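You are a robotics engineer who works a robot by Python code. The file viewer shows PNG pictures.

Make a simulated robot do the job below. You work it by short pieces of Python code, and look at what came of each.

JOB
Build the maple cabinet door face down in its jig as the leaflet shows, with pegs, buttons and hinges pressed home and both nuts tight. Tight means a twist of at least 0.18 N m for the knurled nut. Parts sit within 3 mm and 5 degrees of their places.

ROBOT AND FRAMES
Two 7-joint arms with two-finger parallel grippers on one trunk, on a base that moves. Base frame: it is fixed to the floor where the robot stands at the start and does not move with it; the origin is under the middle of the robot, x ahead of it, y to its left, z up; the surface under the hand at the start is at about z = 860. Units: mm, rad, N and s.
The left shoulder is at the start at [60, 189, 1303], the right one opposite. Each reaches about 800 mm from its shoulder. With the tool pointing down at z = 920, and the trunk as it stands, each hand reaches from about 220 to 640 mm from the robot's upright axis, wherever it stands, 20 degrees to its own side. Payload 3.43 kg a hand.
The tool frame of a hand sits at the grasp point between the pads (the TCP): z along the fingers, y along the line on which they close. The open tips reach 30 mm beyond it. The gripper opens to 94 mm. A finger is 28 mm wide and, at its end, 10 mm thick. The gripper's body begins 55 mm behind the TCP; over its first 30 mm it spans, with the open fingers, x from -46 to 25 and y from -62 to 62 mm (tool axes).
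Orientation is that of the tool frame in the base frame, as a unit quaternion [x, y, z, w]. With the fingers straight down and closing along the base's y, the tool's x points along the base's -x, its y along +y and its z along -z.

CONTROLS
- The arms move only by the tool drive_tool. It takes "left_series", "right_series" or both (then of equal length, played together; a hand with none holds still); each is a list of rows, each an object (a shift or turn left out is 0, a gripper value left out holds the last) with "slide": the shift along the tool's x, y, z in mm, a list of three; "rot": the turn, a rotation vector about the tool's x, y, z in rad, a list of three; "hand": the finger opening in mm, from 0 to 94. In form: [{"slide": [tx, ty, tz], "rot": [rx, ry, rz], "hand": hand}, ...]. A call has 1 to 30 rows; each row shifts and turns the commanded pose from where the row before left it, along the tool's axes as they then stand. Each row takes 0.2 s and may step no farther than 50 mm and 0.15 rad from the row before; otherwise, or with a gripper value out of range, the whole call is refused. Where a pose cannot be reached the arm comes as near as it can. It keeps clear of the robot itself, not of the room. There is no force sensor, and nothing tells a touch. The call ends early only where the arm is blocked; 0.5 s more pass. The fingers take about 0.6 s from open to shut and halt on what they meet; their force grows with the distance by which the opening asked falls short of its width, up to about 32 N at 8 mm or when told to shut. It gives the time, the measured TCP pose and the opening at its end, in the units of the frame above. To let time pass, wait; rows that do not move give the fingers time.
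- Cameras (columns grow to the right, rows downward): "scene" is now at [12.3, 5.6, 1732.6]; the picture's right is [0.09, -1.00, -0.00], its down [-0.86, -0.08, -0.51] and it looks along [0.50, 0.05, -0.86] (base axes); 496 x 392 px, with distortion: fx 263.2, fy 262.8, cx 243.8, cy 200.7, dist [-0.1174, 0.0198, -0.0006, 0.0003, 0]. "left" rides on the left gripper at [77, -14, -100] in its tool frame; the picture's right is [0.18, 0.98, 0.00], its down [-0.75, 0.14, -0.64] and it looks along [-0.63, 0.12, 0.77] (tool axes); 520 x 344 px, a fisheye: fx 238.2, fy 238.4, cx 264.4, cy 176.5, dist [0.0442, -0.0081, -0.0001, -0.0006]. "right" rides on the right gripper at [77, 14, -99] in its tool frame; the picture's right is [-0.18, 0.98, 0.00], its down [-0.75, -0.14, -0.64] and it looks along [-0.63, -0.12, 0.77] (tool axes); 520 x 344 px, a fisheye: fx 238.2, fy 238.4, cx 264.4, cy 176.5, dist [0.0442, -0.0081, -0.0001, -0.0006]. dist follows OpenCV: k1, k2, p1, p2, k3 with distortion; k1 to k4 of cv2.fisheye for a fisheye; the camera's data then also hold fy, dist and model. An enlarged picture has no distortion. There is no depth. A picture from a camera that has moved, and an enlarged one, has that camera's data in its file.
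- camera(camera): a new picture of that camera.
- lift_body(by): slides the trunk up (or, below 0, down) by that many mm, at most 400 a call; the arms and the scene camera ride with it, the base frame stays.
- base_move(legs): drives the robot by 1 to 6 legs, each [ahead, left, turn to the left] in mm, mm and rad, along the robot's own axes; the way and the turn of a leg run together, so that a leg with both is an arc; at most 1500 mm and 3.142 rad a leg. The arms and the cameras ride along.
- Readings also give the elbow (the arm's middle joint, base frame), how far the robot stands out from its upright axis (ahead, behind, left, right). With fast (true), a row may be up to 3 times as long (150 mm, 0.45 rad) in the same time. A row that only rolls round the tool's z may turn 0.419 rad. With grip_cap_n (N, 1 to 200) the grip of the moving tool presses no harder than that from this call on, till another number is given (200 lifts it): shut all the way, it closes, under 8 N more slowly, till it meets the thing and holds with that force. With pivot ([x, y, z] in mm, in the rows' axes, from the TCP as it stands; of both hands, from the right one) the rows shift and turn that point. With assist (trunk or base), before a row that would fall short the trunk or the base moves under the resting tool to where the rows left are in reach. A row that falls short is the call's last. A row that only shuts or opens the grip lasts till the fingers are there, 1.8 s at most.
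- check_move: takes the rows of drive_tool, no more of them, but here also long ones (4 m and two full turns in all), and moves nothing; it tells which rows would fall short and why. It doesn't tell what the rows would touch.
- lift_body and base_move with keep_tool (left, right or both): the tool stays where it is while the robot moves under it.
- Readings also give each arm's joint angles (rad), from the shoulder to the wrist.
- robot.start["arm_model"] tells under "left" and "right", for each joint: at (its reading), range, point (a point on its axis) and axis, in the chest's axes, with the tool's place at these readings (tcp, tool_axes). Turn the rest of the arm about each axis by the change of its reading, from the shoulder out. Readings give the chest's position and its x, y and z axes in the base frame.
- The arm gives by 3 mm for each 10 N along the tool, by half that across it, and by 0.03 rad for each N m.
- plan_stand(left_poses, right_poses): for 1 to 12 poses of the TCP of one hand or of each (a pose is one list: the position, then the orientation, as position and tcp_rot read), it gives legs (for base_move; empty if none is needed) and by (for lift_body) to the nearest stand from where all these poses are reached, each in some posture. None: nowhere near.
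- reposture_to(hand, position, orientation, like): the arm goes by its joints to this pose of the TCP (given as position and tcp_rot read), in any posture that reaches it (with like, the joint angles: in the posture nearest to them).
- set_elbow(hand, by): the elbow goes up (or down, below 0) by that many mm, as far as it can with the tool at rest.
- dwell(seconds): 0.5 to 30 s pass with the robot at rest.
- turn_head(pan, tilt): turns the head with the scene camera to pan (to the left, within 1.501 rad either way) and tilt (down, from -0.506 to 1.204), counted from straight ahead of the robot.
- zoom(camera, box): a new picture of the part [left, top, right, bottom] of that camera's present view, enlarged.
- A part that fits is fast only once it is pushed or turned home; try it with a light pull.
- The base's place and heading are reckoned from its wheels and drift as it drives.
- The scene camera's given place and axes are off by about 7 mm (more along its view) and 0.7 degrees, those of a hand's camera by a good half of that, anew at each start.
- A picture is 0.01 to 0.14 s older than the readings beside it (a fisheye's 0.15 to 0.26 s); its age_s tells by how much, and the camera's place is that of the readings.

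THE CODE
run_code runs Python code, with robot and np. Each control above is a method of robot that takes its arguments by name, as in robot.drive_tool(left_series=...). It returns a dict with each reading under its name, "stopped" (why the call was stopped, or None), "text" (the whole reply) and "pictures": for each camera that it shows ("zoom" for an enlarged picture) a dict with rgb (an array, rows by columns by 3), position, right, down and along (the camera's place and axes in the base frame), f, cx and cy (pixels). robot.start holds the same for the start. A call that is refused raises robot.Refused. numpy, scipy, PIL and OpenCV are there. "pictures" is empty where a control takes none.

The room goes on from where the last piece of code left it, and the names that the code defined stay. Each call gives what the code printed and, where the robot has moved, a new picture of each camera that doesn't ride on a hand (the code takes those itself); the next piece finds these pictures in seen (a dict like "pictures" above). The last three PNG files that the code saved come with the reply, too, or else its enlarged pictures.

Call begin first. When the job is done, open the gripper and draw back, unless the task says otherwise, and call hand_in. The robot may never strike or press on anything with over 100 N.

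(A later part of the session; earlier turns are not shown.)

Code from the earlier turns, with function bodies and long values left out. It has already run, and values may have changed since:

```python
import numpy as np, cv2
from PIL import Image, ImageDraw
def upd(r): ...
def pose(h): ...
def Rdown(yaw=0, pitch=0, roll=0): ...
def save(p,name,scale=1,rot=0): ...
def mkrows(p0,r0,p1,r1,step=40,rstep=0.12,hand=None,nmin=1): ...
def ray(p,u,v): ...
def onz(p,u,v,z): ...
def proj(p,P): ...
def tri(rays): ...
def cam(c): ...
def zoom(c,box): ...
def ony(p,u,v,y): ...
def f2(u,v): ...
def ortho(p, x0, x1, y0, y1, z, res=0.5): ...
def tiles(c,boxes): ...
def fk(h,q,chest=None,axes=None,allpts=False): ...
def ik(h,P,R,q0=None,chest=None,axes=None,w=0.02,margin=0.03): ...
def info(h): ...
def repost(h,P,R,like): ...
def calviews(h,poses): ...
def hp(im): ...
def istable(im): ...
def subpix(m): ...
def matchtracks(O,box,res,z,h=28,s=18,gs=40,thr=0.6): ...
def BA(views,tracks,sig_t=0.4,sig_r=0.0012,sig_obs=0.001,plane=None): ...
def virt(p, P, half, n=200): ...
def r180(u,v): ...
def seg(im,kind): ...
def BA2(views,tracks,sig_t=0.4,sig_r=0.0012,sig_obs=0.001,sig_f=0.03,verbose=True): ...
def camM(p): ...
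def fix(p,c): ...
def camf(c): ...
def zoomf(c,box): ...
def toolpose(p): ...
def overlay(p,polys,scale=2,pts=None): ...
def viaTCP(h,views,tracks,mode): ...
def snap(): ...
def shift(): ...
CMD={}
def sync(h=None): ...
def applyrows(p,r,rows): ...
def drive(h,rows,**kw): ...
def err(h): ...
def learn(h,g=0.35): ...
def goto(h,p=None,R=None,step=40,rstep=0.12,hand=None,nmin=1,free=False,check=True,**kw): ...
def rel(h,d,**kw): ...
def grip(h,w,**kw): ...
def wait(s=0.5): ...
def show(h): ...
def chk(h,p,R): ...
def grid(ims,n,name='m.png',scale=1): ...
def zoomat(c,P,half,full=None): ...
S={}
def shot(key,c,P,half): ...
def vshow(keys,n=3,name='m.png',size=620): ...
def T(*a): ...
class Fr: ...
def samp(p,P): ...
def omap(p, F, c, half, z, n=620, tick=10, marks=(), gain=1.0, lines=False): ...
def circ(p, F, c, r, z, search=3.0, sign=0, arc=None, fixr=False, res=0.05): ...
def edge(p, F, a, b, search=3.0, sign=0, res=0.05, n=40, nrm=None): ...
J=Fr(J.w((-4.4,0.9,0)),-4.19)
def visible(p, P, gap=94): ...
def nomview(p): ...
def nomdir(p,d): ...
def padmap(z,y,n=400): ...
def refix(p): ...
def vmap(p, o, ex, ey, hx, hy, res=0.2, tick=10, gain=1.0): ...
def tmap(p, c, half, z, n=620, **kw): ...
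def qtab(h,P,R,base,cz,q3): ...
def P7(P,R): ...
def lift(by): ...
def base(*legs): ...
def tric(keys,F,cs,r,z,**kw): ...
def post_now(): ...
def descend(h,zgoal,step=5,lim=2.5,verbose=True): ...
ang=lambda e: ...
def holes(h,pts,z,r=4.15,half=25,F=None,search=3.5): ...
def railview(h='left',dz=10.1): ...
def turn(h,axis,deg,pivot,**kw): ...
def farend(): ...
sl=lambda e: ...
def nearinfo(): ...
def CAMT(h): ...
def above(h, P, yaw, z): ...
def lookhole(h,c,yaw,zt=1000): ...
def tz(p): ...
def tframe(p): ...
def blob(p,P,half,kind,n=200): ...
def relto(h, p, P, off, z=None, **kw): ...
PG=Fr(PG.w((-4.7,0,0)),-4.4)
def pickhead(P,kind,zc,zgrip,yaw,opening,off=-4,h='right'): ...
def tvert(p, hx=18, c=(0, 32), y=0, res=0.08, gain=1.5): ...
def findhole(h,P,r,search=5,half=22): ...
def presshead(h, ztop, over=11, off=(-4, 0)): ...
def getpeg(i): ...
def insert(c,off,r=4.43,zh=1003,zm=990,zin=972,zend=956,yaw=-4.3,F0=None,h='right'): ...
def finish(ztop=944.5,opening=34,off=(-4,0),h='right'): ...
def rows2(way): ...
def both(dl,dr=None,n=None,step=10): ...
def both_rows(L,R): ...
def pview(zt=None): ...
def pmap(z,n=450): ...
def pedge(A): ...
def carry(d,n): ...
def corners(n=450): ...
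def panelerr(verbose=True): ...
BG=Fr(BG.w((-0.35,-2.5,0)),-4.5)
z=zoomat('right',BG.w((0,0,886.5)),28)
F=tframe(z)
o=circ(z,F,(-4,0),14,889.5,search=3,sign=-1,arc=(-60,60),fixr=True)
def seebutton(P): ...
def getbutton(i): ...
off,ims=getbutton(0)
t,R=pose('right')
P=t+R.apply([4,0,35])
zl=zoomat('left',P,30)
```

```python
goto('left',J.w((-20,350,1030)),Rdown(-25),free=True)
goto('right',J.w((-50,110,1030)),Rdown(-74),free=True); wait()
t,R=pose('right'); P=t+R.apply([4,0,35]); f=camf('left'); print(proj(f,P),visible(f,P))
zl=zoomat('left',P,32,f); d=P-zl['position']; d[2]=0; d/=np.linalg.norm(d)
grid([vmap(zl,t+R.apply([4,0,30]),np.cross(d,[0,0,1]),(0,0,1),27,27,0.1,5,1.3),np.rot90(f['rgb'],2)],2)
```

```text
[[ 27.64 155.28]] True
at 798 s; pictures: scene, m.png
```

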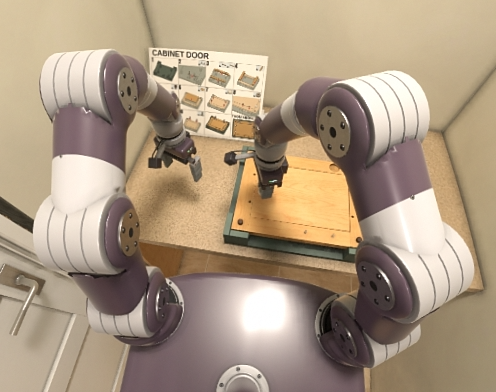

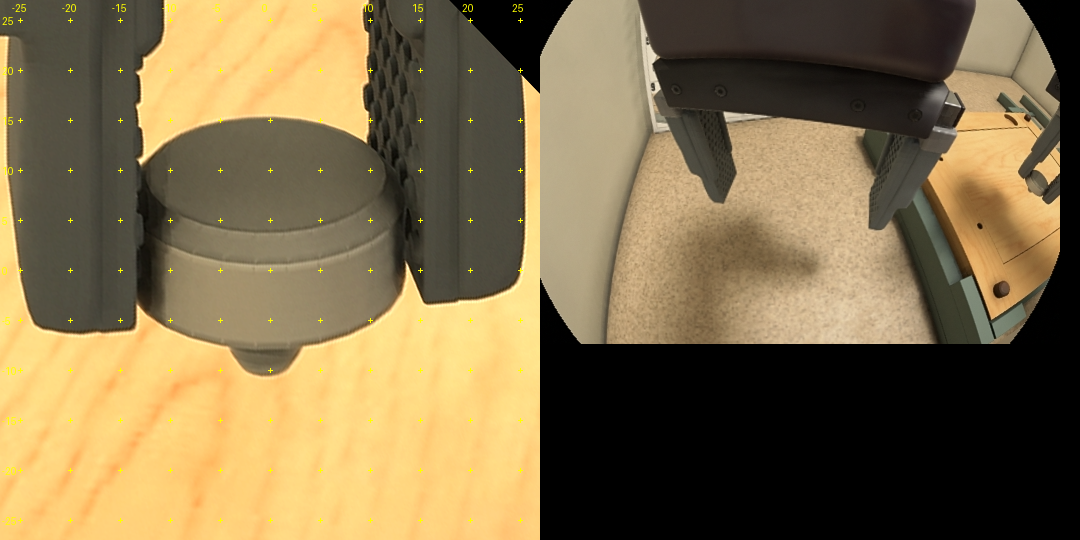

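```python
goto('left',[350,520,1070],Rdown(0),free=True)
goto('right',None,Rdown(-4.3),free=True)
def insertb(c,off,yaw=-4.3,h='right',r=4.05):
    P=J.w((c[0],c[1],933.5)); Y=Fr(P,yaw)
    goto(h,Y.w((-off[0],-off[1],1015)),Rdown(yaw),free=True); wait(); show(h); info(h)
    z=zoomat(h,P,24); F=tframe(z); ims=[tmap(z,(-4,0),18,933.5,400,tick=5)]
    # coarse search for the hole in the band clear of the panel's gap
    best=None; c0=F.l(P)[:2]
    for dx in (-5,-2.5,0,2.5,5):
        for dy in (-5,-2.5,0,2.5,5):
            o=circ(z,F,c0+[dx,dy],r,933.5,search=2,sign=1,fixr=True)
            if o is not None and (best is None or o[4]>best[4]): best=o
    print('hole',best); 
    if best is None or best[4]<0.8: return None,ims
    Hh=F.w((best[0],best[1],933.5)); print('in J',J.l(Hh)); relto(h,z,Hh,off,991,step=8); wait()
    for k in range(4):
        z=zoomat(h,Hh,22); F=tframe(z); o=circ(z,F,off,r,933.5,search=2.5,sign=1,fixr=True,arc=(100,260)); print('  lower',o)
        if o is None or o[4]<0.6: return None,ims+[tmap(z,(-4,0),18,933.5,400,tick=5)]
        if np.hypot(o[0]-off[0],o[1]-off[1])<0.6 or k==3: break
        relto(h,z,F.w((o[0],o[1],933.5)),off); wait()
    ims.append(tmap(z,(-4,0),18,933.5,400,tick=5,marks=[(o[0],o[1],r)]))
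    rel(h,(0,0,976-CMD[h][0][2]),step=5); wait()
    log=[]
    while CMD[h][0][2]>956.01:
        p,rr=CMD[h]; drive(h,mkrows(p,rr,p-[0,0,2],rr,nmin=2)); wait(); zz,e=float(pose(h)[0][2]),float(err(h)[0][2]); log.append((zz,round(e,1)))
        if e>9 or (zz>971 and e>4.5): break
    print(log); z=zoomat(h,Hh,26); ims.append(tmap(z,(-4,0),24,tz(z)-31,400,tick=5))
    return Hh,ims
Hh,ims=insertb((-50,152.9),(-4.0,0.0)); grid(ims,3)
```

```text
right [ 406.9  267.8 1015.2] ypr [-4.47  0.11 -0.  ] gap 26.5 err [-0.16 -0.01  0.13] [ 0.    0.07 -0.11] t 804.7
   q [-0.548, 0.405, 0.494, 1.552, 0.002, 0.693, 0.62] elbow [235.5, 165.0, 1406.4] chest [0.4, 246.7, 1189.1] out [464.0, 230.0, 336.0, 278.0]
hole [-5.37 -1.71  4.05  0.05  1.  ]
in J [-50.6  151.08 933.5 ]
  lower [-3.56 -1.12  4.05  0.01  0.85]
  lower [-4.29  0.24  4.05  0.    0.85]
[(972.7, -1.3), (972.6, 0.6), (969.7, -0.3), (967.3, -0.7), (965.0, -1.0), (965.4, 1.4), (965.4, 3.4), (965.4, 5.4), (965.4, 7.4), (965.3, 9.3)]
at 820 s; pictures: scene, m.png
```

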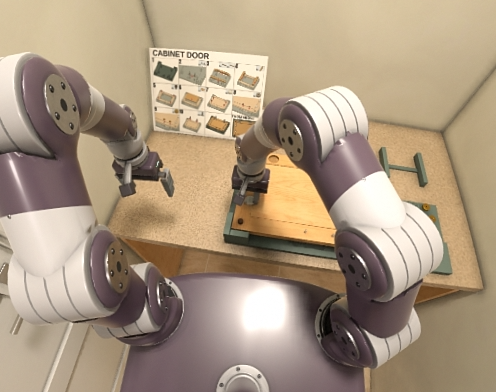

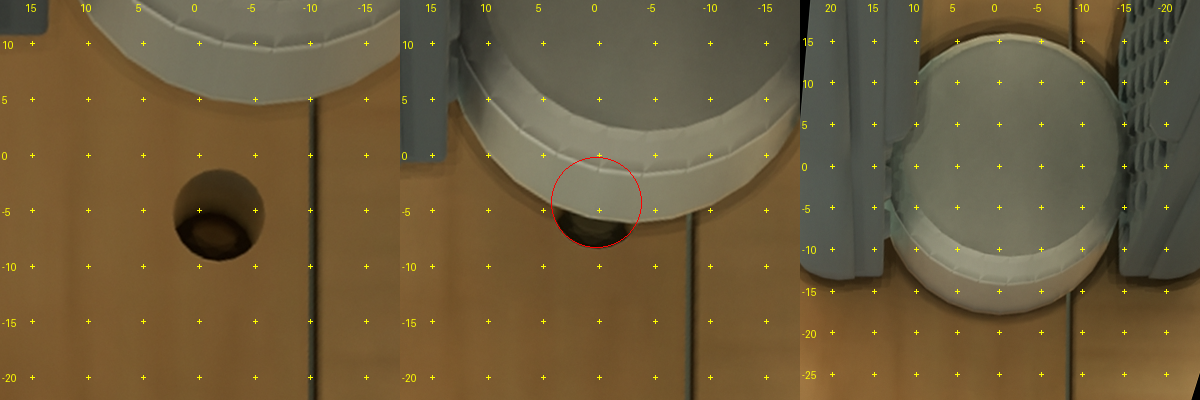

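```python
finish(ztop=943.5,opening=42,off=(-4,0))
grip('right',50); rel('right',J.v((0,-90,10)),free=True)
goto('left',J.w((-10,345,935)),Rdown(-4),free=True); wait(); f=camf('left'); P=Hh+[0,0,4]; print(proj(f,P))
zl=zoomat('left',P,26,f); d=P-zl['position']; d[2]=0; d/=np.linalg.norm(d)
grid([virt(zl,P,22,600)['rgb']],1)
```

```text
press (z, give): [(np.float64(974.9), np.float64(1.4)), (np.float64(974.9), np.float64(4.4)), (np.float64(974.8), np.float64(7.3)), (np.float64(974.8), np.float64(12.3))]
[[-6.21 83.53]]
at 837 s; pictures: scene, m.png
```

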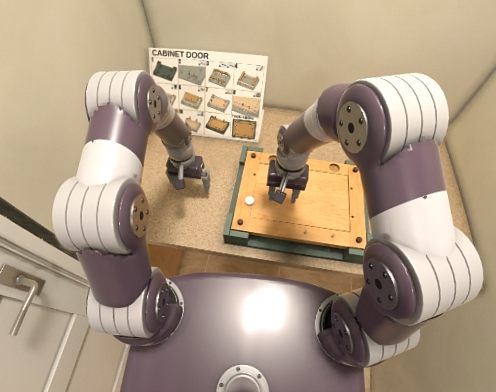

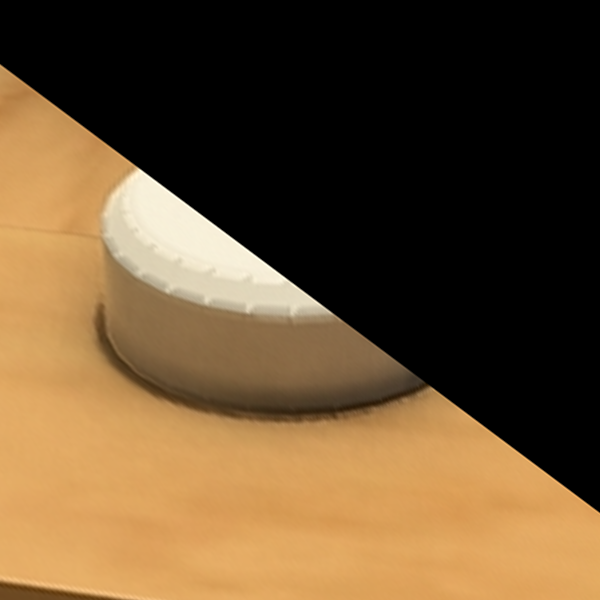

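```python
goto('left',[350,520,1070],Rdown(0),free=True)
Y=Fr(Hh,-4.3); goto('right',Y.w((4,0,1000)),Rdown(-4.3),hand=42); goto('right',Y.w((4,0,978)),step=11); wait()
def seeb(P):
    z=zoomat('right',P,28); F=tframe(z); o=circ(z,F,F.l(P)[:2],14,942,search=3.5,sign=-1,arc=(-60,60),fixr=True); return z,F.w((o[0],o[1],942)),o
z,P,o=seeb(Hh+[0,0,8.5]); print(o); relto('right',z,P,(-4,0),966,step=6); wait(); grip('right',0); wait(); show('right')
ims=[]; 
def snapb():
    t,R=pose('right'); z=zoomat('right',t+R.apply([25,0,31]),60); ims.append(tmap(z,(-35,0),55,tz(z)-32,500,tick=10)); 
    pg=circ(z,tframe(z),(-76.7,14.3),8,tz(z)-22,search=3,sign=1); print('   peg',pg)
snapb()
for i in range(3):
    rel('right',(0,0,1.5)); wait(); show('right')
    if i>0: snapb()
rel('right',(0,0,-4.5),step=2); wait(); show('right')
grid(ims,3)
```

```text
[-2.06  1.26 14.    0.04  1.  ]
right [408.9 265.5 966.1] ypr [-4.36  0.11 -0.  ] gap 26.6 err [ 0.35 -1.71  0.1 ] [ 0.    0.11 -0.06] t 843.8
   peg [-77.74  15.09   8.21   0.14   0.49]
right [408.9 265.4 966.1] ypr [-4.36  0.11 -0.  ] gap 26.6 err [ 0.35 -1.81 -1.4 ] [ 0.    0.11 -0.06] t 844.6
right [408.3 265.7 969. ] ypr [-4.36  0.11 -0.  ] gap 26.6 err [-0.25 -1.51  0.  ] [ 0.    0.11 -0.06] t 845.7
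   peg [-77.88  15.36   7.91   0.09   0.54]
right [408.9 266.7 970.6] ypr [-4.24  0.11 -0.  ] gap 26.6 err [ 0.35 -0.51  0.1 ] [0.   0.11 0.06] t 846.7
   peg [-79.9   15.99   8.36   0.13   0.42]
right [408.6 265.6 966. ] ypr [-4.24  0.11 -0.  ] gap 26.6 err [ 0.05 -1.61  0.  ] [0.   0.11 0.06] t 848.3
at 848 s; pictures: scene, m.png
```

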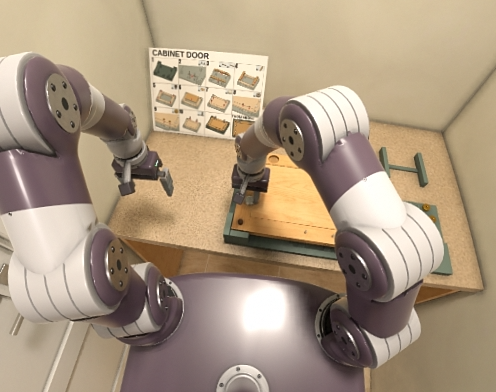

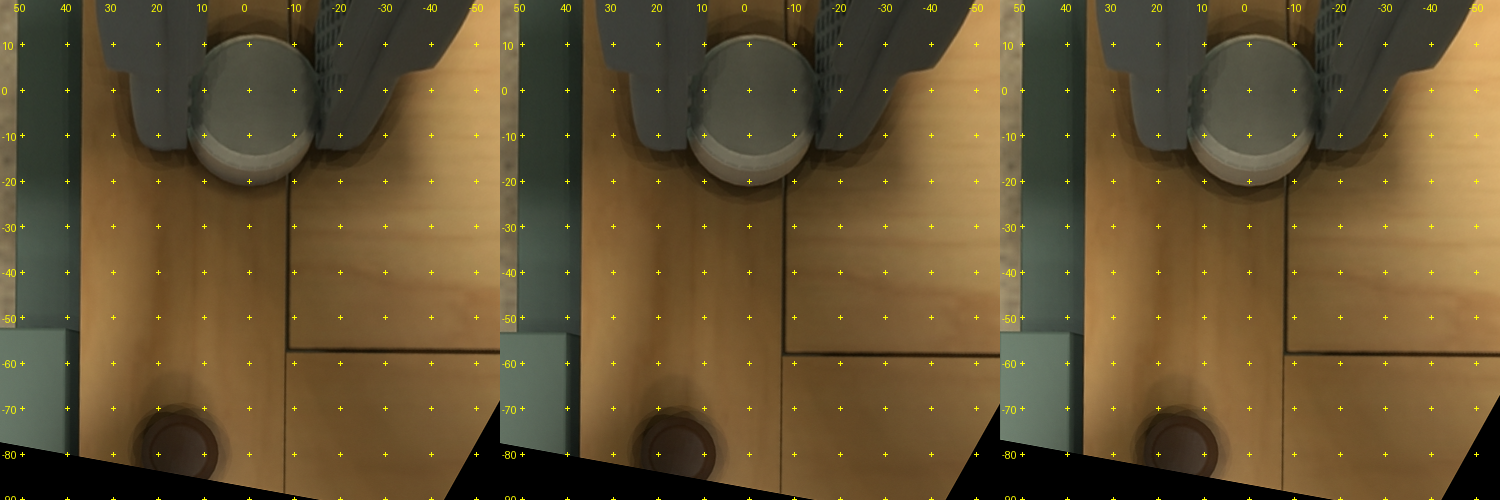

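```python
c=J.l(Hh); o=J.l(zl['position']); print(c,o)
im=omap(zl,J,(c[0],c[1]+15),28,934,800,tick=5)
e=edge(zl,J,(c[0]-2,c[1]+36.8,934),(c[0]+12,c[1]+36.8,934),3,n=14); print(e)
a=np.degrees(np.arctan2(o[1]-c[1],o[0]-c[0])); g=circ(zl,J,c[:2],14,934,search=3,sign=0,arc=(a-70,a+30),fixr=True); print(g,a)
grid([im],1)
```

```text
[-50.6  151.08 933.5 ] [ -92.45  328.8  1042.37]
(array([-52.6 , 185.34, 934.  ]), array([-38.6 , 185.19, 934.  ]), 0.01, 1.0)
[-48.82 148.59  14.     0.05   0.85] 103.2503668311599
at 848 s; pictures: m.png
```

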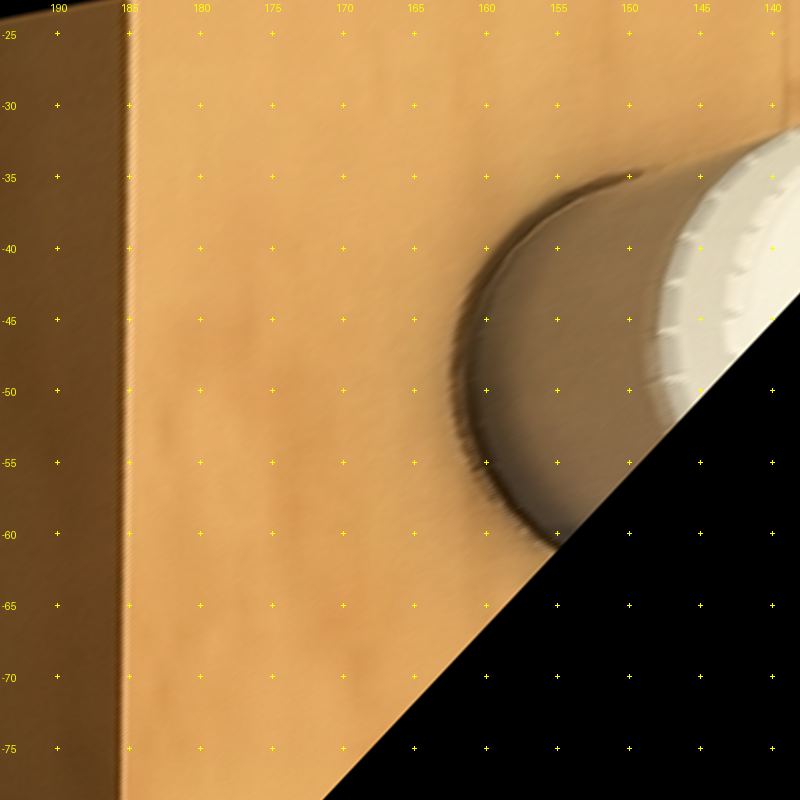

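```python
grip('right',42); wait(); rel('right',(0,0,20),step=10)
goto('left',J.w((-20,375,1000)),Rdown(-32),free=True); goto('left',J.w((-20,375,925)),step=20,free=True); wait()
f=camf('left'); P=Hh+[0,0,3]; print(proj(f,P),visible(f,P))
ims=[]
def side():
    zl=zoomat('left',P,20); ims.append(virt(zl,P,18,450)['rgb'])
side()
grip('right',0); wait(); rel('right',J.v((-7,0,977-CMD['right'][0][2])),step=5); wait()
log=[]
for d in (3,3,3,3,3,3,2):
    p,r=CMD['right']; out=drive('right',mkrows(p,r,p-[0,0,d],r,nmin=2)); wait(); log.append((float(pose('right')[0][2]),round(float(err('right')[0][2]),1)))
    if len(log) in (2,5,7): side()
    if out['stopped']: break
print(log)
goto('right',np.r_[CMD['right'][0][:2],980],step=5); rel('right',(0,0,20)); wait(); side()
grid(ims,5)
```

```text
[[ 24.48 209.4 ]] True
[(974.2, 0.2), (974.2, 3.2), (974.1, 6.1), (974.1, 9.1), (974.1, 12.1), (974.1, 15.1), (974.0, 17.0)]
at 866 s; pictures: scene, m.png
```

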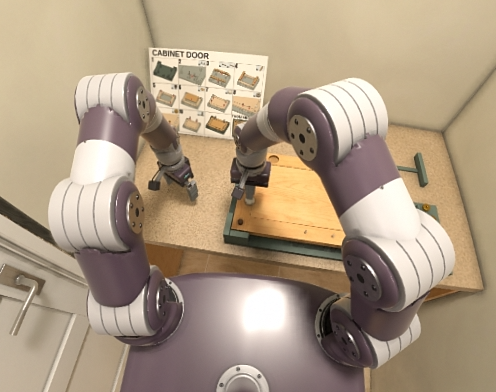

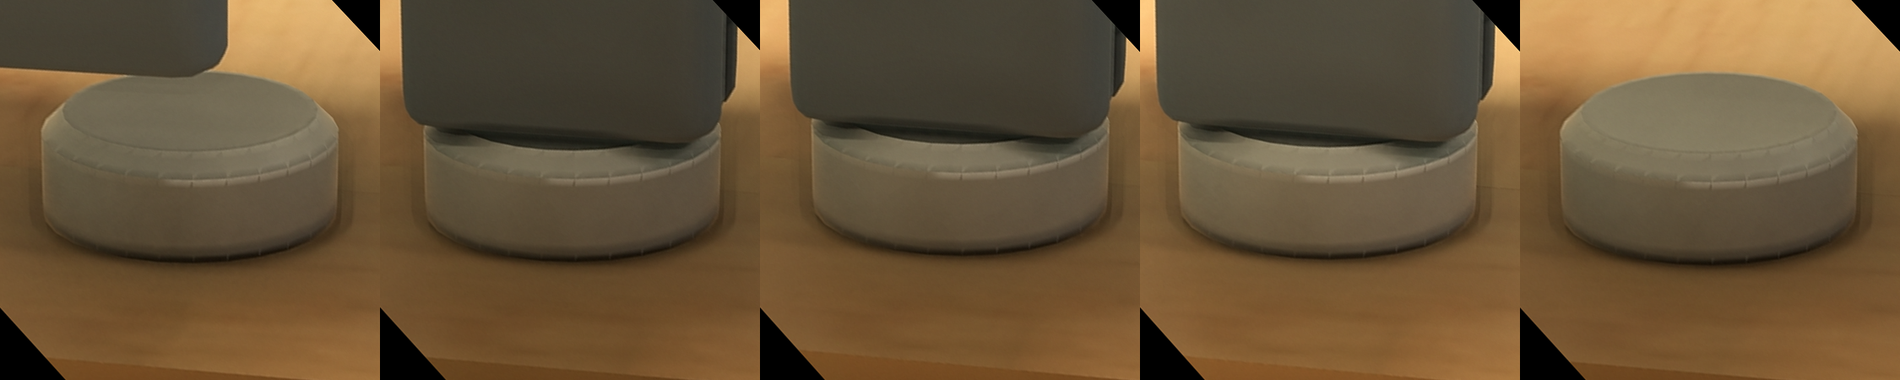

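```python
ims=[]
grip('right',42); goto('right',np.r_[CMD['right'][0][:2],978],step=11); wait()
z,Pb,o=seeb(Hh+[0,0,8.5]); print(o); relto('right',z,Pb,(-4,0),967.5,step=6); wait(); grip('right',0); wait(); show('right')
def side():
    zl=zoomat('left',P+[0,0,3],30); ims.append(virt(zl,P+[0,0,3],26,450)['rgb'])
side()
for i in range(4):
    rel('right',(0,0,1.2)); wait(); show('right')
    if i in (1,3): side()
grip('right',40); wait(); rel('right',(0,0,25),step=12); wait(); side()
grid(ims,4)
```

```text
[ 1.09 -0.03 14.    0.    1.  ]
right [407.  267.  968.7] ypr [-4.36 -0.12 -0.22] gap 26.2 err [ 0.36 -0.32  1.2 ] [-0.23 -0.11 -0.06] t 870.8
right [407.1 266.9 969. ] ypr [-4.36 -0.12 -0.11] gap 26.2 err [ 0.46 -0.42  0.3 ] [-0.12 -0.11 -0.06] t 872.2
right [407.1 266.5 970.6] ypr [-4.36 -0.12 -0.11] gap 26.2 err [ 0.46 -0.82  0.7 ] [-0.12 -0.11 -0.06] t 874.0
right [407.1 266.4 970.6] ypr [-4.36 -0.12 -0.11] gap 26.2 err [ 0.46 -0.92 -0.5 ] [-0.12 -0.11 -0.06] t 874.8
right [406.9 266.6 971.6] ypr [-4.36 -0.12 -0.11] gap 26.2 err [ 0.26 -0.72 -0.7 ] [-0.12 -0.11 -0.06] t 875.8
at 878 s; pictures: scene, m.png
```

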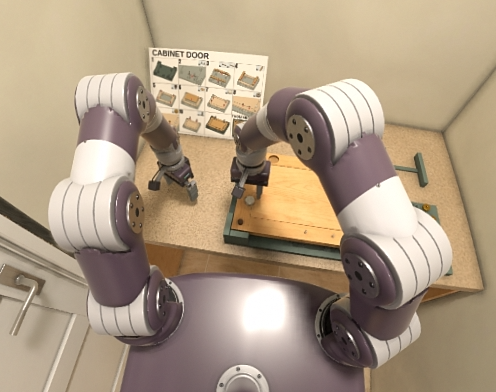

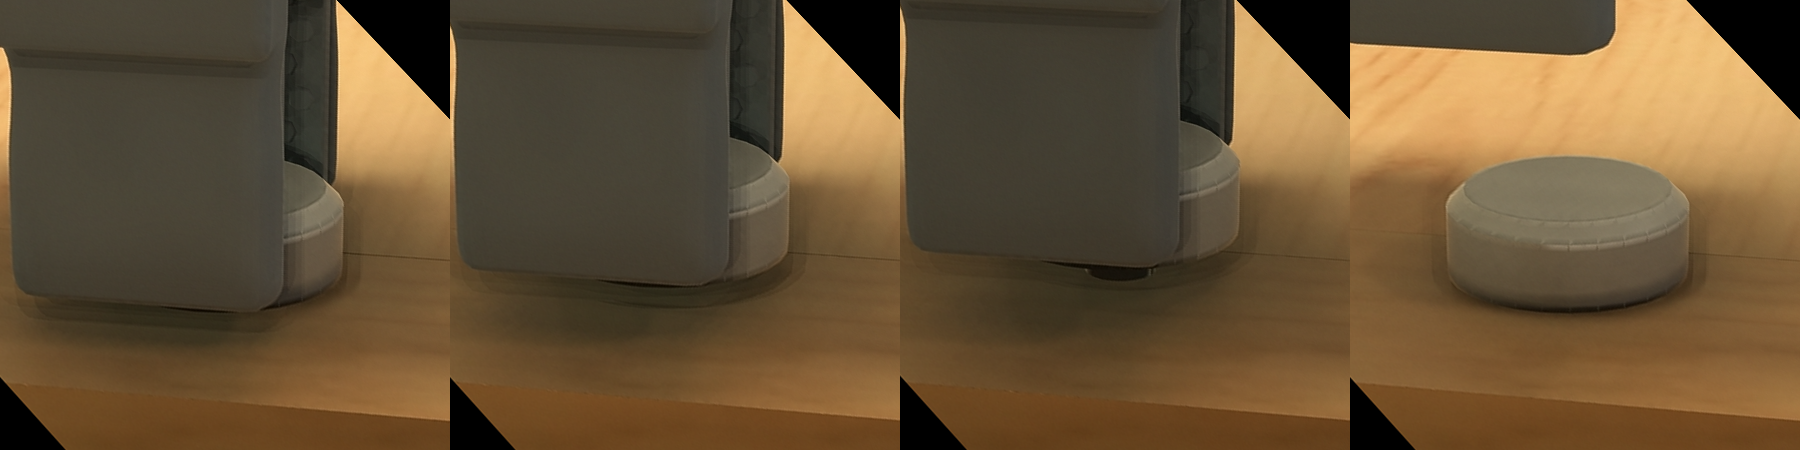

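```python
Hb0=Hh.copy()
goto('left',J.w((-20,375,1000)),step=20); goto('left',[350,520,1070],Rdown(0),free=True)
off,ims0=getbutton(1)
Hh,ims=insertb((-50.5,-153.5),off); grid(ims0[1:]+ims,5)
```

```text
right [ 327.5 -211.4  912.8] ypr [-4.13  0.11 -0.  ] gap 37.1 err [ 0.89 -0.75 -0.4 ] [-0.04  0.05  0.07] t 890.0
button at [-4.88 -0.71 14.    0.02  1.  ]
right [ 327.4 -211.7  912.7] ypr [-4.13  0.12  0.11] gap 26.3 err [ 0.79 -1.05 -0.5 ] [0.08 0.05 0.07] t 891.2
gripped [-4.82 -0.03 14.    0.02  1.  ] 914.0096140912282
right [ 327.  -211.2 1014.3] ypr [-4.13  0.12  0.11] gap 26.3 err [ 0.39 -0.55 -0.7 ] [0.08 0.05 0.07] t 893.9
right [ 384.9  -37.4 1015.4] ypr [-4.13  0.11 -0.  ] gap 26.3 err [-0.15  0.39  0.23] [0.   0.07 0.11] t 895.9
   q [0.274, 0.199, 0.581, 1.803, 0.0, 0.56, -0.206] elbow [219.4, 8.9, 1432.5] chest [0.2, 246.3, 1187.9] out [440.0, 230.0, 338.0, 330.0]
hole [-8.83 -1.41  4.05  0.    1.  ]
in J [ -54.21 -154.16  933.5 ]
  lower [-5.96 -1.3   4.05  0.2   0.55]
at 898 s; pictures: scene, m.png
```

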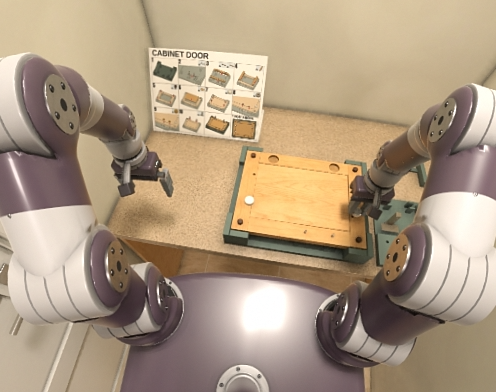

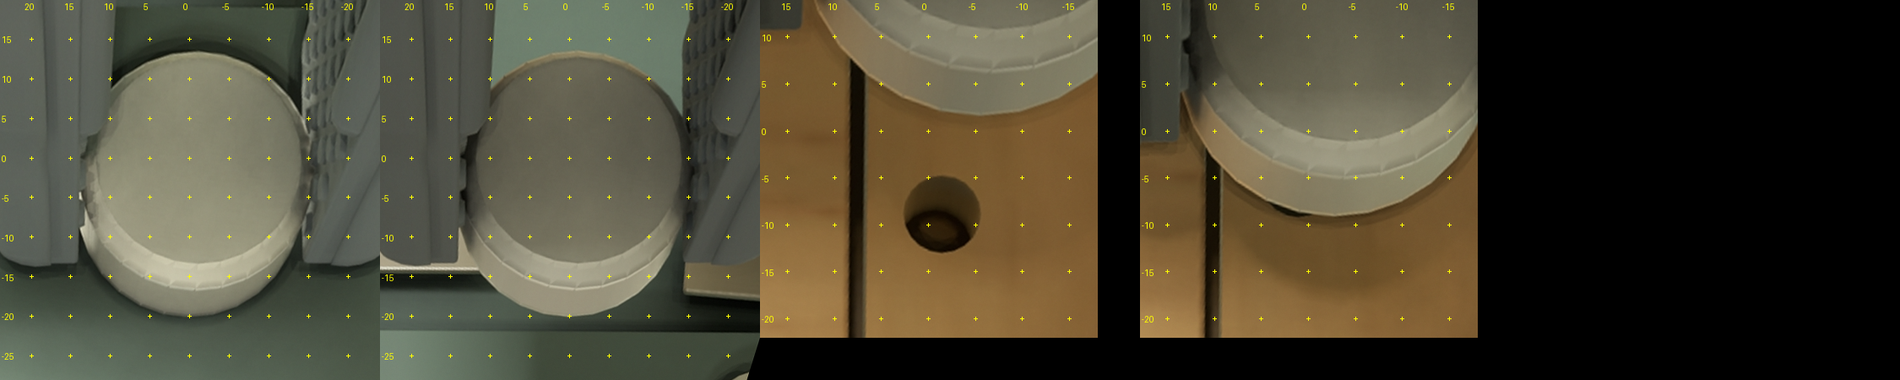

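```python
def feedb(Hh,off,h='right',r=4.05,zc=1001):
    ims=[]; goto(h,np.r_[CMD[h][0][:2],zc],step=6); wait()
    for k in range(4):
        z=zoomat(h,Hh,22); F=tframe(z); o=circ(z,F,off,r,934,search=3,sign=1,fixr=True,arc=(95,265)); print('  hole',o)
        if o is None or o[4]<0.7: return None,[tmap(z,(-4,0),18,934,400,tick=5)]
        if np.hypot(o[0]-off[0],o[1]-off[1])<0.6 or k==3: break
        relto(h,z,F.w((o[0],o[1],934)),off); wait()
    ims.append(tmap(z,(-4,0),18,934,400,tick=5,marks=[(o[0],o[1],r)]))
    rel(h,(0,0,976-CMD[h][0][2]),step=5); wait(); log=[(float(pose(h)[0][2]),round(float(err(h)[0][2]),1))]
    while CMD[h][0][2]>956.01:
        p,rr=CMD[h]; drive(h,mkrows(p,rr,p-[0,0,1.5],rr,nmin=2)); wait(); zz,e=float(pose(h)[0][2]),float(err(h)[0][2]); log.append((zz,round(e,1)))
        if e>9 or (zz>972 and e>4.5): break
    print(log); z=zoomat(h,Hh,26); ims.append(tmap(z,(-4,0),24,tz(z)-31,400,tick=5))
    return Hh,ims
Hh,ims=feedb(J.w((-54.2,-154.2,934)),(-5.4,0.0)); grid(ims,2)
```

```text
hole [-4.74  0.84  4.05  0.01  0.98]
  hole [-5.56 -0.19  4.05  0.    1.  ]
[(976.8, 0.8), (976.4, 1.9), (973.8, 0.8), (972.1, 0.6), (970.1, 0.1), (968.9, 0.4), (967.0, 0.0), (965.4, -0.1), (964.7, 0.7), (964.6, 2.1), (964.6, 3.6), (964.6, 5.1), (964.6, 6.6), (964.6, 8.1), (964.6, 9.6)]
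at 917 s; pictures: scene, m.png
```

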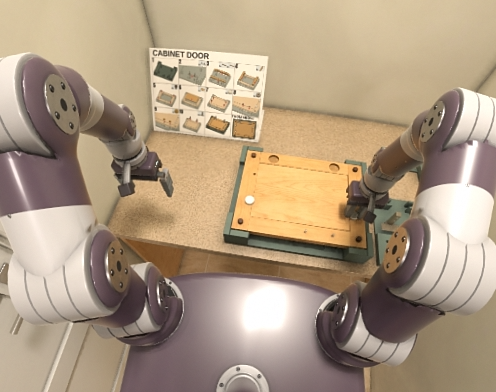

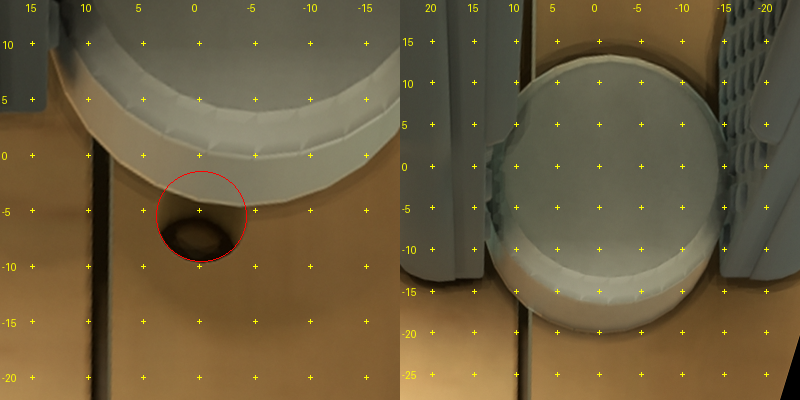

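```python
def woodscale(h='right'):
    t,R=pose(h); z=zoomat(h,t+R.apply([40,-12,31]),45); F=tframe(z); zz=tz(z)-31
    a=edge(z,F,(-50,8.5,zz),(-25,8.5,zz),2.5,sign=-1,n=20); b=edge(z,F,(-50,-37,zz),(-25,-37,zz),3.5,sign=1,n=20)
    return z,(round(a[0][1],2),round(b[0][1],2),round(a[0][1]-b[0][1],2))
rel('right',(0,0,9.6),step=4); wait(); show('right'); z0,w=woodscale(); print(w)
for i in range(3):
    rel('right',(0,0,1.5)); wait(); show('right'); z1,w=woodscale(); print(w)
rel('right',(0,0,-4.5),step=2); wait(); show('right')
grid([tmap(z,(-35,-10),40,tz(z)-31,500) for z in (z0,z1)],2)
```

```text
right [382.2 -38.4 964.7] ypr [-4.24  0.23  0.11] gap 26.3 err [ 0.49 -0.18  0.1 ] [ 0.12  0.18 -0.  ] t 918.8
(np.float64(8.62), np.float64(-36.61), np.float64(45.23))
right [382.7 -38.4 966.1] ypr [-4.24  0.23 -0.01] gap 26.3 err [ 0.99 -0.18 -0.  ] [ 0.01  0.19 -0.  ] t 919.8
(np.float64(8.54), np.float64(-36.78), np.float64(45.32))
right [382.2 -38.2 966.3] ypr [-4.13  0.11 -0.23] gap 26.3 err [ 0.49  0.02 -1.3 ] [-0.23  0.08  0.11] t 920.7
(np.float64(8.47), np.float64(-37.0), np.float64(45.47))
right [384.3 -38.8 967.7] ypr [-4.13  0.11 -0.23] gap 26.3 err [ 2.59 -0.58 -1.4 ] [-0.23  0.08  0.11] t 921.7
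(np.float64(8.46), np.float64(-36.87), np.float64(45.33))
right [381.9 -39.1 965.3] ypr [-4.13  0.    0.  ] gap 26.3 err [ 0.19 -0.88  0.7 ] [-0.   -0.04  0.11] t 923.1
at 923 s; pictures: scene, m.png
```

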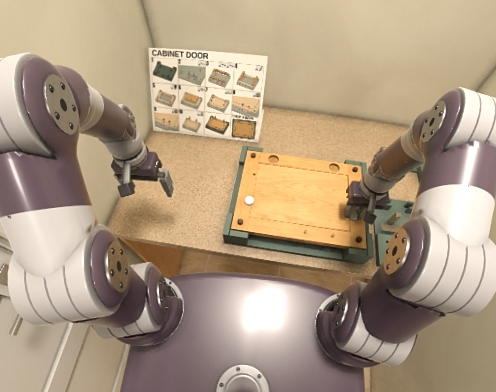

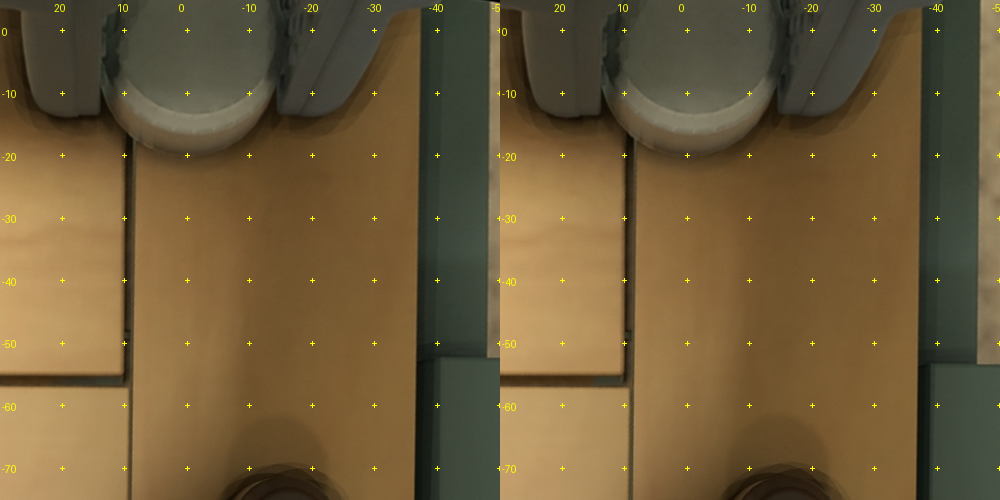

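```python
Hb1=Hh.copy()
rel('right',(0,0,-3)); wait()
finish(ztop=943.8,opening=42,off=(-5.4,0))
# low side view of the second button from the right, as for the first from the left
goto('right',np.r_[CMD['right'][0][:2],1030],free=True)
goto('right',J.w((-25,-300,1030)),Rdown(20),hand=94,free=True); goto('right',J.w((-25,-300,985)),step=15); wait()
f=camf('right'); P1=Hb1+[0,0,3]; print(proj(f,P1),visible(f,P1))
zr=zoomat('right',Hb1+J.v((0,-10,0)),30,f); S['B1']=zr; c=J.l(Hb1); print(J.l(zr['position']))
goto('left',J.w((-25,300,1030)),Rdown(-28),free=True); goto('left',J.w((-25,300,985)),step=15); wait()
zl=zoomat('left',Hb0+J.v((0,10,0)),30); S['B0']=zl; c0=J.l(Hb0); print(J.l(zl['position']))
grid([omap(zl,J,(c0[0],c0[1]+12),28,934,800,tick=5),omap(zr,J,(c[0],c[1]-12),28,934,800,tick=5)],2)
```

```text
press (z, give): [(np.float64(975.9), np.float64(2.1)), (np.float64(973.5), np.float64(2.7)), (np.float64(973.4), np.float64(5.6)), (np.float64(973.4), np.float64(10.6))]
[[430.66 136.03]] False
[-104.35 -320.04 1097.22]
[-106.84  319.86 1087.35]
at 944 s; pictures: scene, m.png
```

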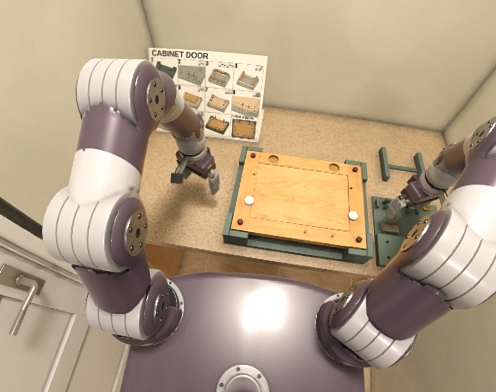

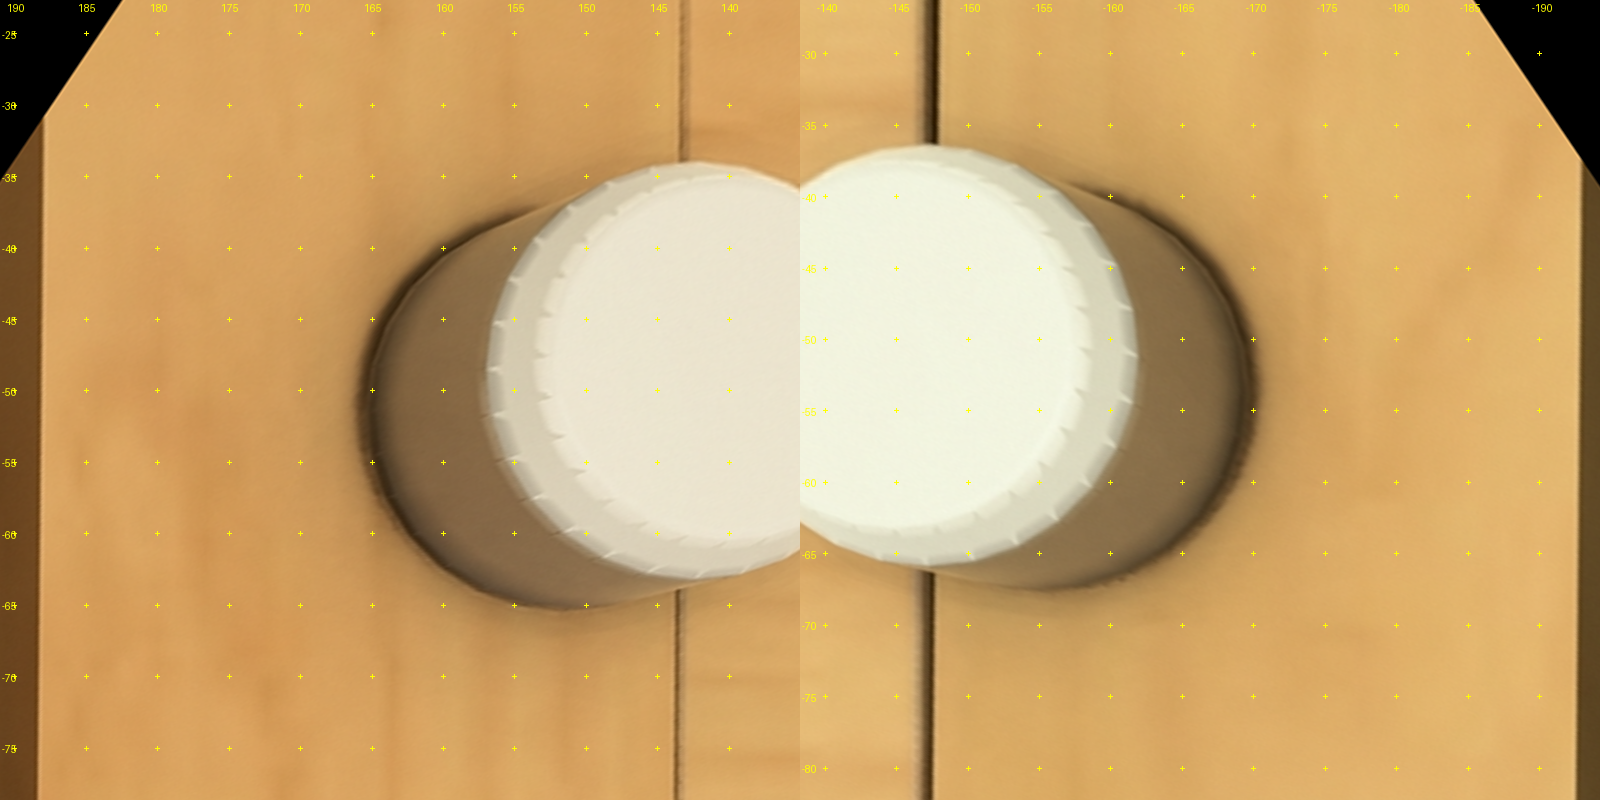

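```python
import inspect
show('left'); show('right')
```

```text
left [440.8 414.2 984.7] ypr [-27.77   0.03   0.11] gap 94.1 err [ 1.86  1.15 -0.3 ] [ 0.05 -0.1   0.15] t 943.7
right [ 393.8 -185.9  987. ] ypr [19.92 -0.25  0.07] gap 93.8 err [-1.3  -0.55  2.  ] [-0.02 -0.15 -0.05] t 943.7
at 944 s; pictures: none, as the robot has not moved
```

```python
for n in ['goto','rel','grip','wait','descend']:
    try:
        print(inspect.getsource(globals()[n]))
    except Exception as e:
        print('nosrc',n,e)
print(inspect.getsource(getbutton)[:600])
print(Hb0,Hb1,J.l(Hb0),J.l(Hb1))
p=camf('scene'); Image.fromarray(p['rgb']).resize((992,784),Image.BICUBIC).save('sc.png')
import os; print(sorted(os.listdir('.'))[:100])
```

```text
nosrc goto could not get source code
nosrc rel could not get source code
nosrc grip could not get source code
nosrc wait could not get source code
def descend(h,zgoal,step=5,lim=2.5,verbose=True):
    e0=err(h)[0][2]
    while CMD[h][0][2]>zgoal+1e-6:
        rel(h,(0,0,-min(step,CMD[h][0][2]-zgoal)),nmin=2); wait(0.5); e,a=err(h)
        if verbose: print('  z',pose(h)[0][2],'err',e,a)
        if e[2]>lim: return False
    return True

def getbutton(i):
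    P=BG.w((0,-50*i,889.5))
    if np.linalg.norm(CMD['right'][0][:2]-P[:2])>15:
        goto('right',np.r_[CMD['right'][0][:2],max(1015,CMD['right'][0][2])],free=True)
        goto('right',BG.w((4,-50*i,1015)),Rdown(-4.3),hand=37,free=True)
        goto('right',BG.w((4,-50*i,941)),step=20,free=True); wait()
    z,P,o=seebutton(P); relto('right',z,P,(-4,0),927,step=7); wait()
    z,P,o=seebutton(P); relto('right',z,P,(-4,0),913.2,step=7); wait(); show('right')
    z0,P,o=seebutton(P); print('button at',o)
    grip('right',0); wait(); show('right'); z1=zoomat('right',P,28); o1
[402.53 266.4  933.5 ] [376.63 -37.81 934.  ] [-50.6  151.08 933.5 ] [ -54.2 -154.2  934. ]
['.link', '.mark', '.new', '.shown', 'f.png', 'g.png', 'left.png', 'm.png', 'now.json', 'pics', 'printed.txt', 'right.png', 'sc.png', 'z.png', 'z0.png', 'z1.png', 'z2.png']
at 944 s; pictures: sc.png
```

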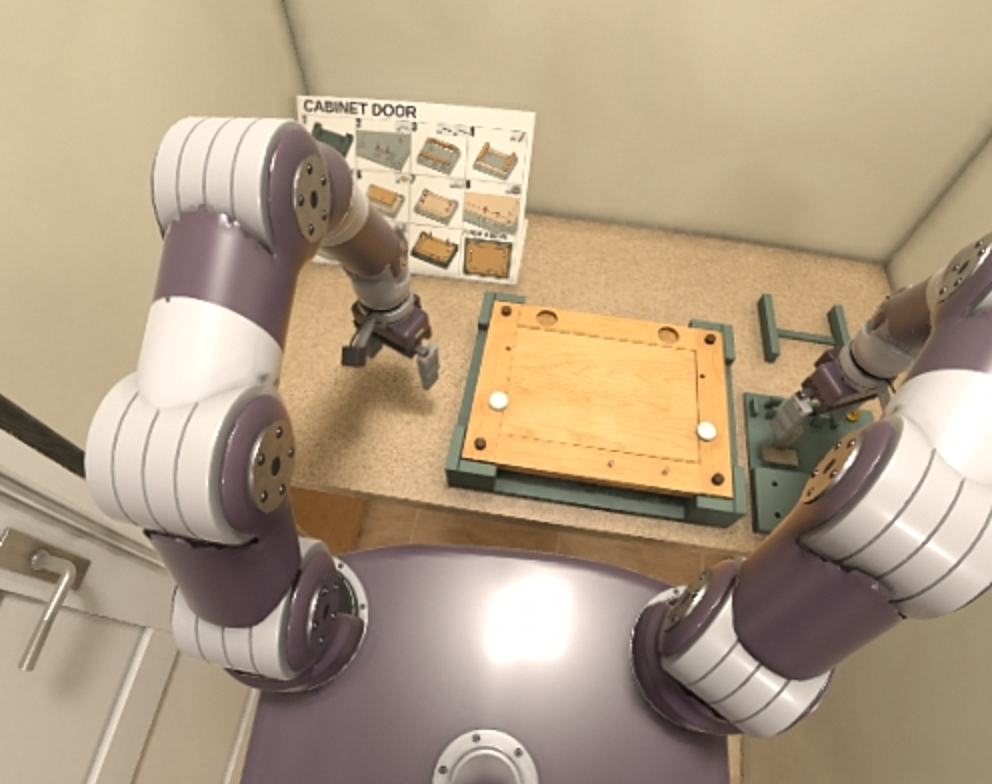

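```python
goto('left',np.r_[CMD['left'][0][:2],1030],free=True)
goto('left',[350,520,1070],Rdown(0),free=True)
goto('right',np.r_[CMD['right'][0][:2],1020],free=True)
P=np.r_[Hb0[:2],942]; Y=Fr(P,-4.3)
goto('right',Y.w((4,0,1015)),Rdown(-4.3),hand=40,free=True); wait()
goto('right',Y.w((4,0,993)),free=True,step=12); wait()
z,P,o=seeb(P); print(o,P); relto('right',z,P,(-4,0),979,step=7); wait()
z,P,o=seeb(P); print(o,P); relto('right',z,P,(-4,0),967,step=6); wait(); show('right'); info('right')
z0,P,o=seeb(P); print(o,P)
grid([tmap(z0,(-4,0),26,942,600,tick=5)],1)
```

```text
[-5.01 -0.53 14.    0.    1.  ] [403.87 266.19 942.  ]
[-2.55  0.52 14.    0.03  1.  ] [403.66 266.99 942.  ]
right [407.8 265.7 967. ] ypr [-4.01 -0.12 -0.23] gap 40.3 err [ 0.39 -0.22  0.  ] [-0.14 -0.04  0.12] t 954.9
   q [-0.548, 0.49, 0.541, 1.532, -0.005, 0.576, 0.618] elbow [252.6, 172.1, 1382.5] chest [1.1, 246.1, 1188.1] out [462.0, 230.0, 341.0, 278.0]
[-5.1   0.12 14.    0.    1.  ] [402.47 266.87 942.  ]
at 955 s; pictures: scene, m.png
```

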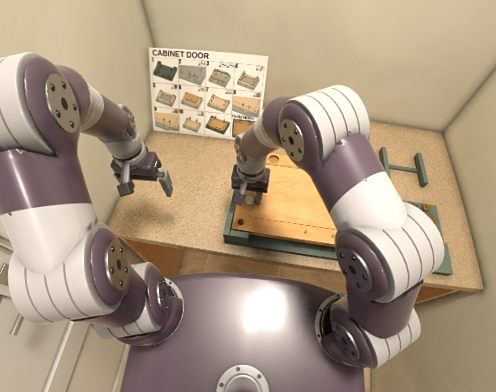

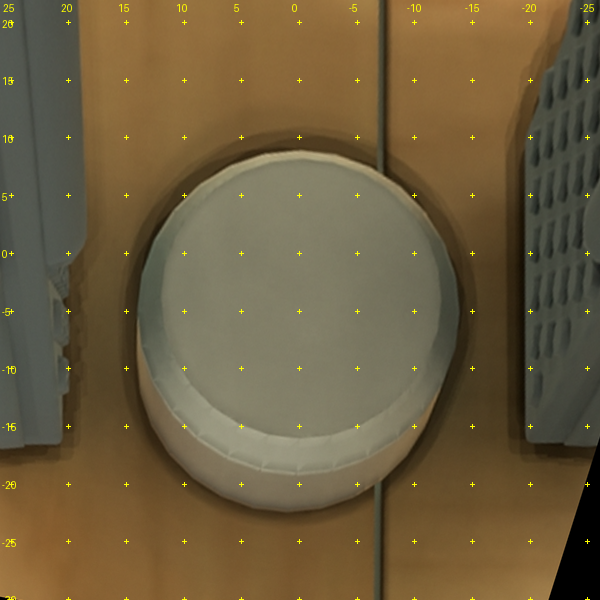

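```python
grip('right',0); wait(); show('right')
z1,P1,o1=seeb(P); print(o1,tz(z1))
log=[]
for k in range(5):
    rel('right',(0,0,3),nmin=2); wait(); log.append((float(pose('right')[0][2]),round(float(err('right')[0][2]),1)))
print(log)
rel('right',(0,0,1001-CMD['right'][0][2]),step=7); wait(); show('right')
t,R=pose('right'); z2=zoomat('right',t+R.apply([4,0,35]),28)
z3=zoomat('right',np.r_[Hb0[:2],934],24)
z4=zoomat('left',t+R.apply([4,0,45]),40)
grid([tmap(z1,(-4,0),24,tz(z1)-31,500,tick=5),tmap(z2,(-4,0),24,tz(z2)-31,500,tick=5),tmap(z3,(-4,0),24,934,500,tick=5),virt(z4,t+R.apply([4,0,45]),40,500)['rgb']],2)
```

```text
right [407.6 265.5 967.1] ypr [-4.01 -0.01 -0.23] gap 26.5 err [ 0.19 -0.42  0.1 ] [-0.13  0.07  0.12] t 955.9
[-4.99  0.18 14.    0.03  0.93] 966.2498381811939
[(967.4, -2.6), (970.4, -2.6), (975.9, -0.1), (979.4, 0.4), (981.7, -0.3)]
right [ 407.7  266.6 1002. ] ypr [-4.13 -0.   -0.11] gap 26.5 err [0.29 0.68 1.  ] [-0.02  0.07  0.01] t 963.4
at 963 s; pictures: scene, m.png
```

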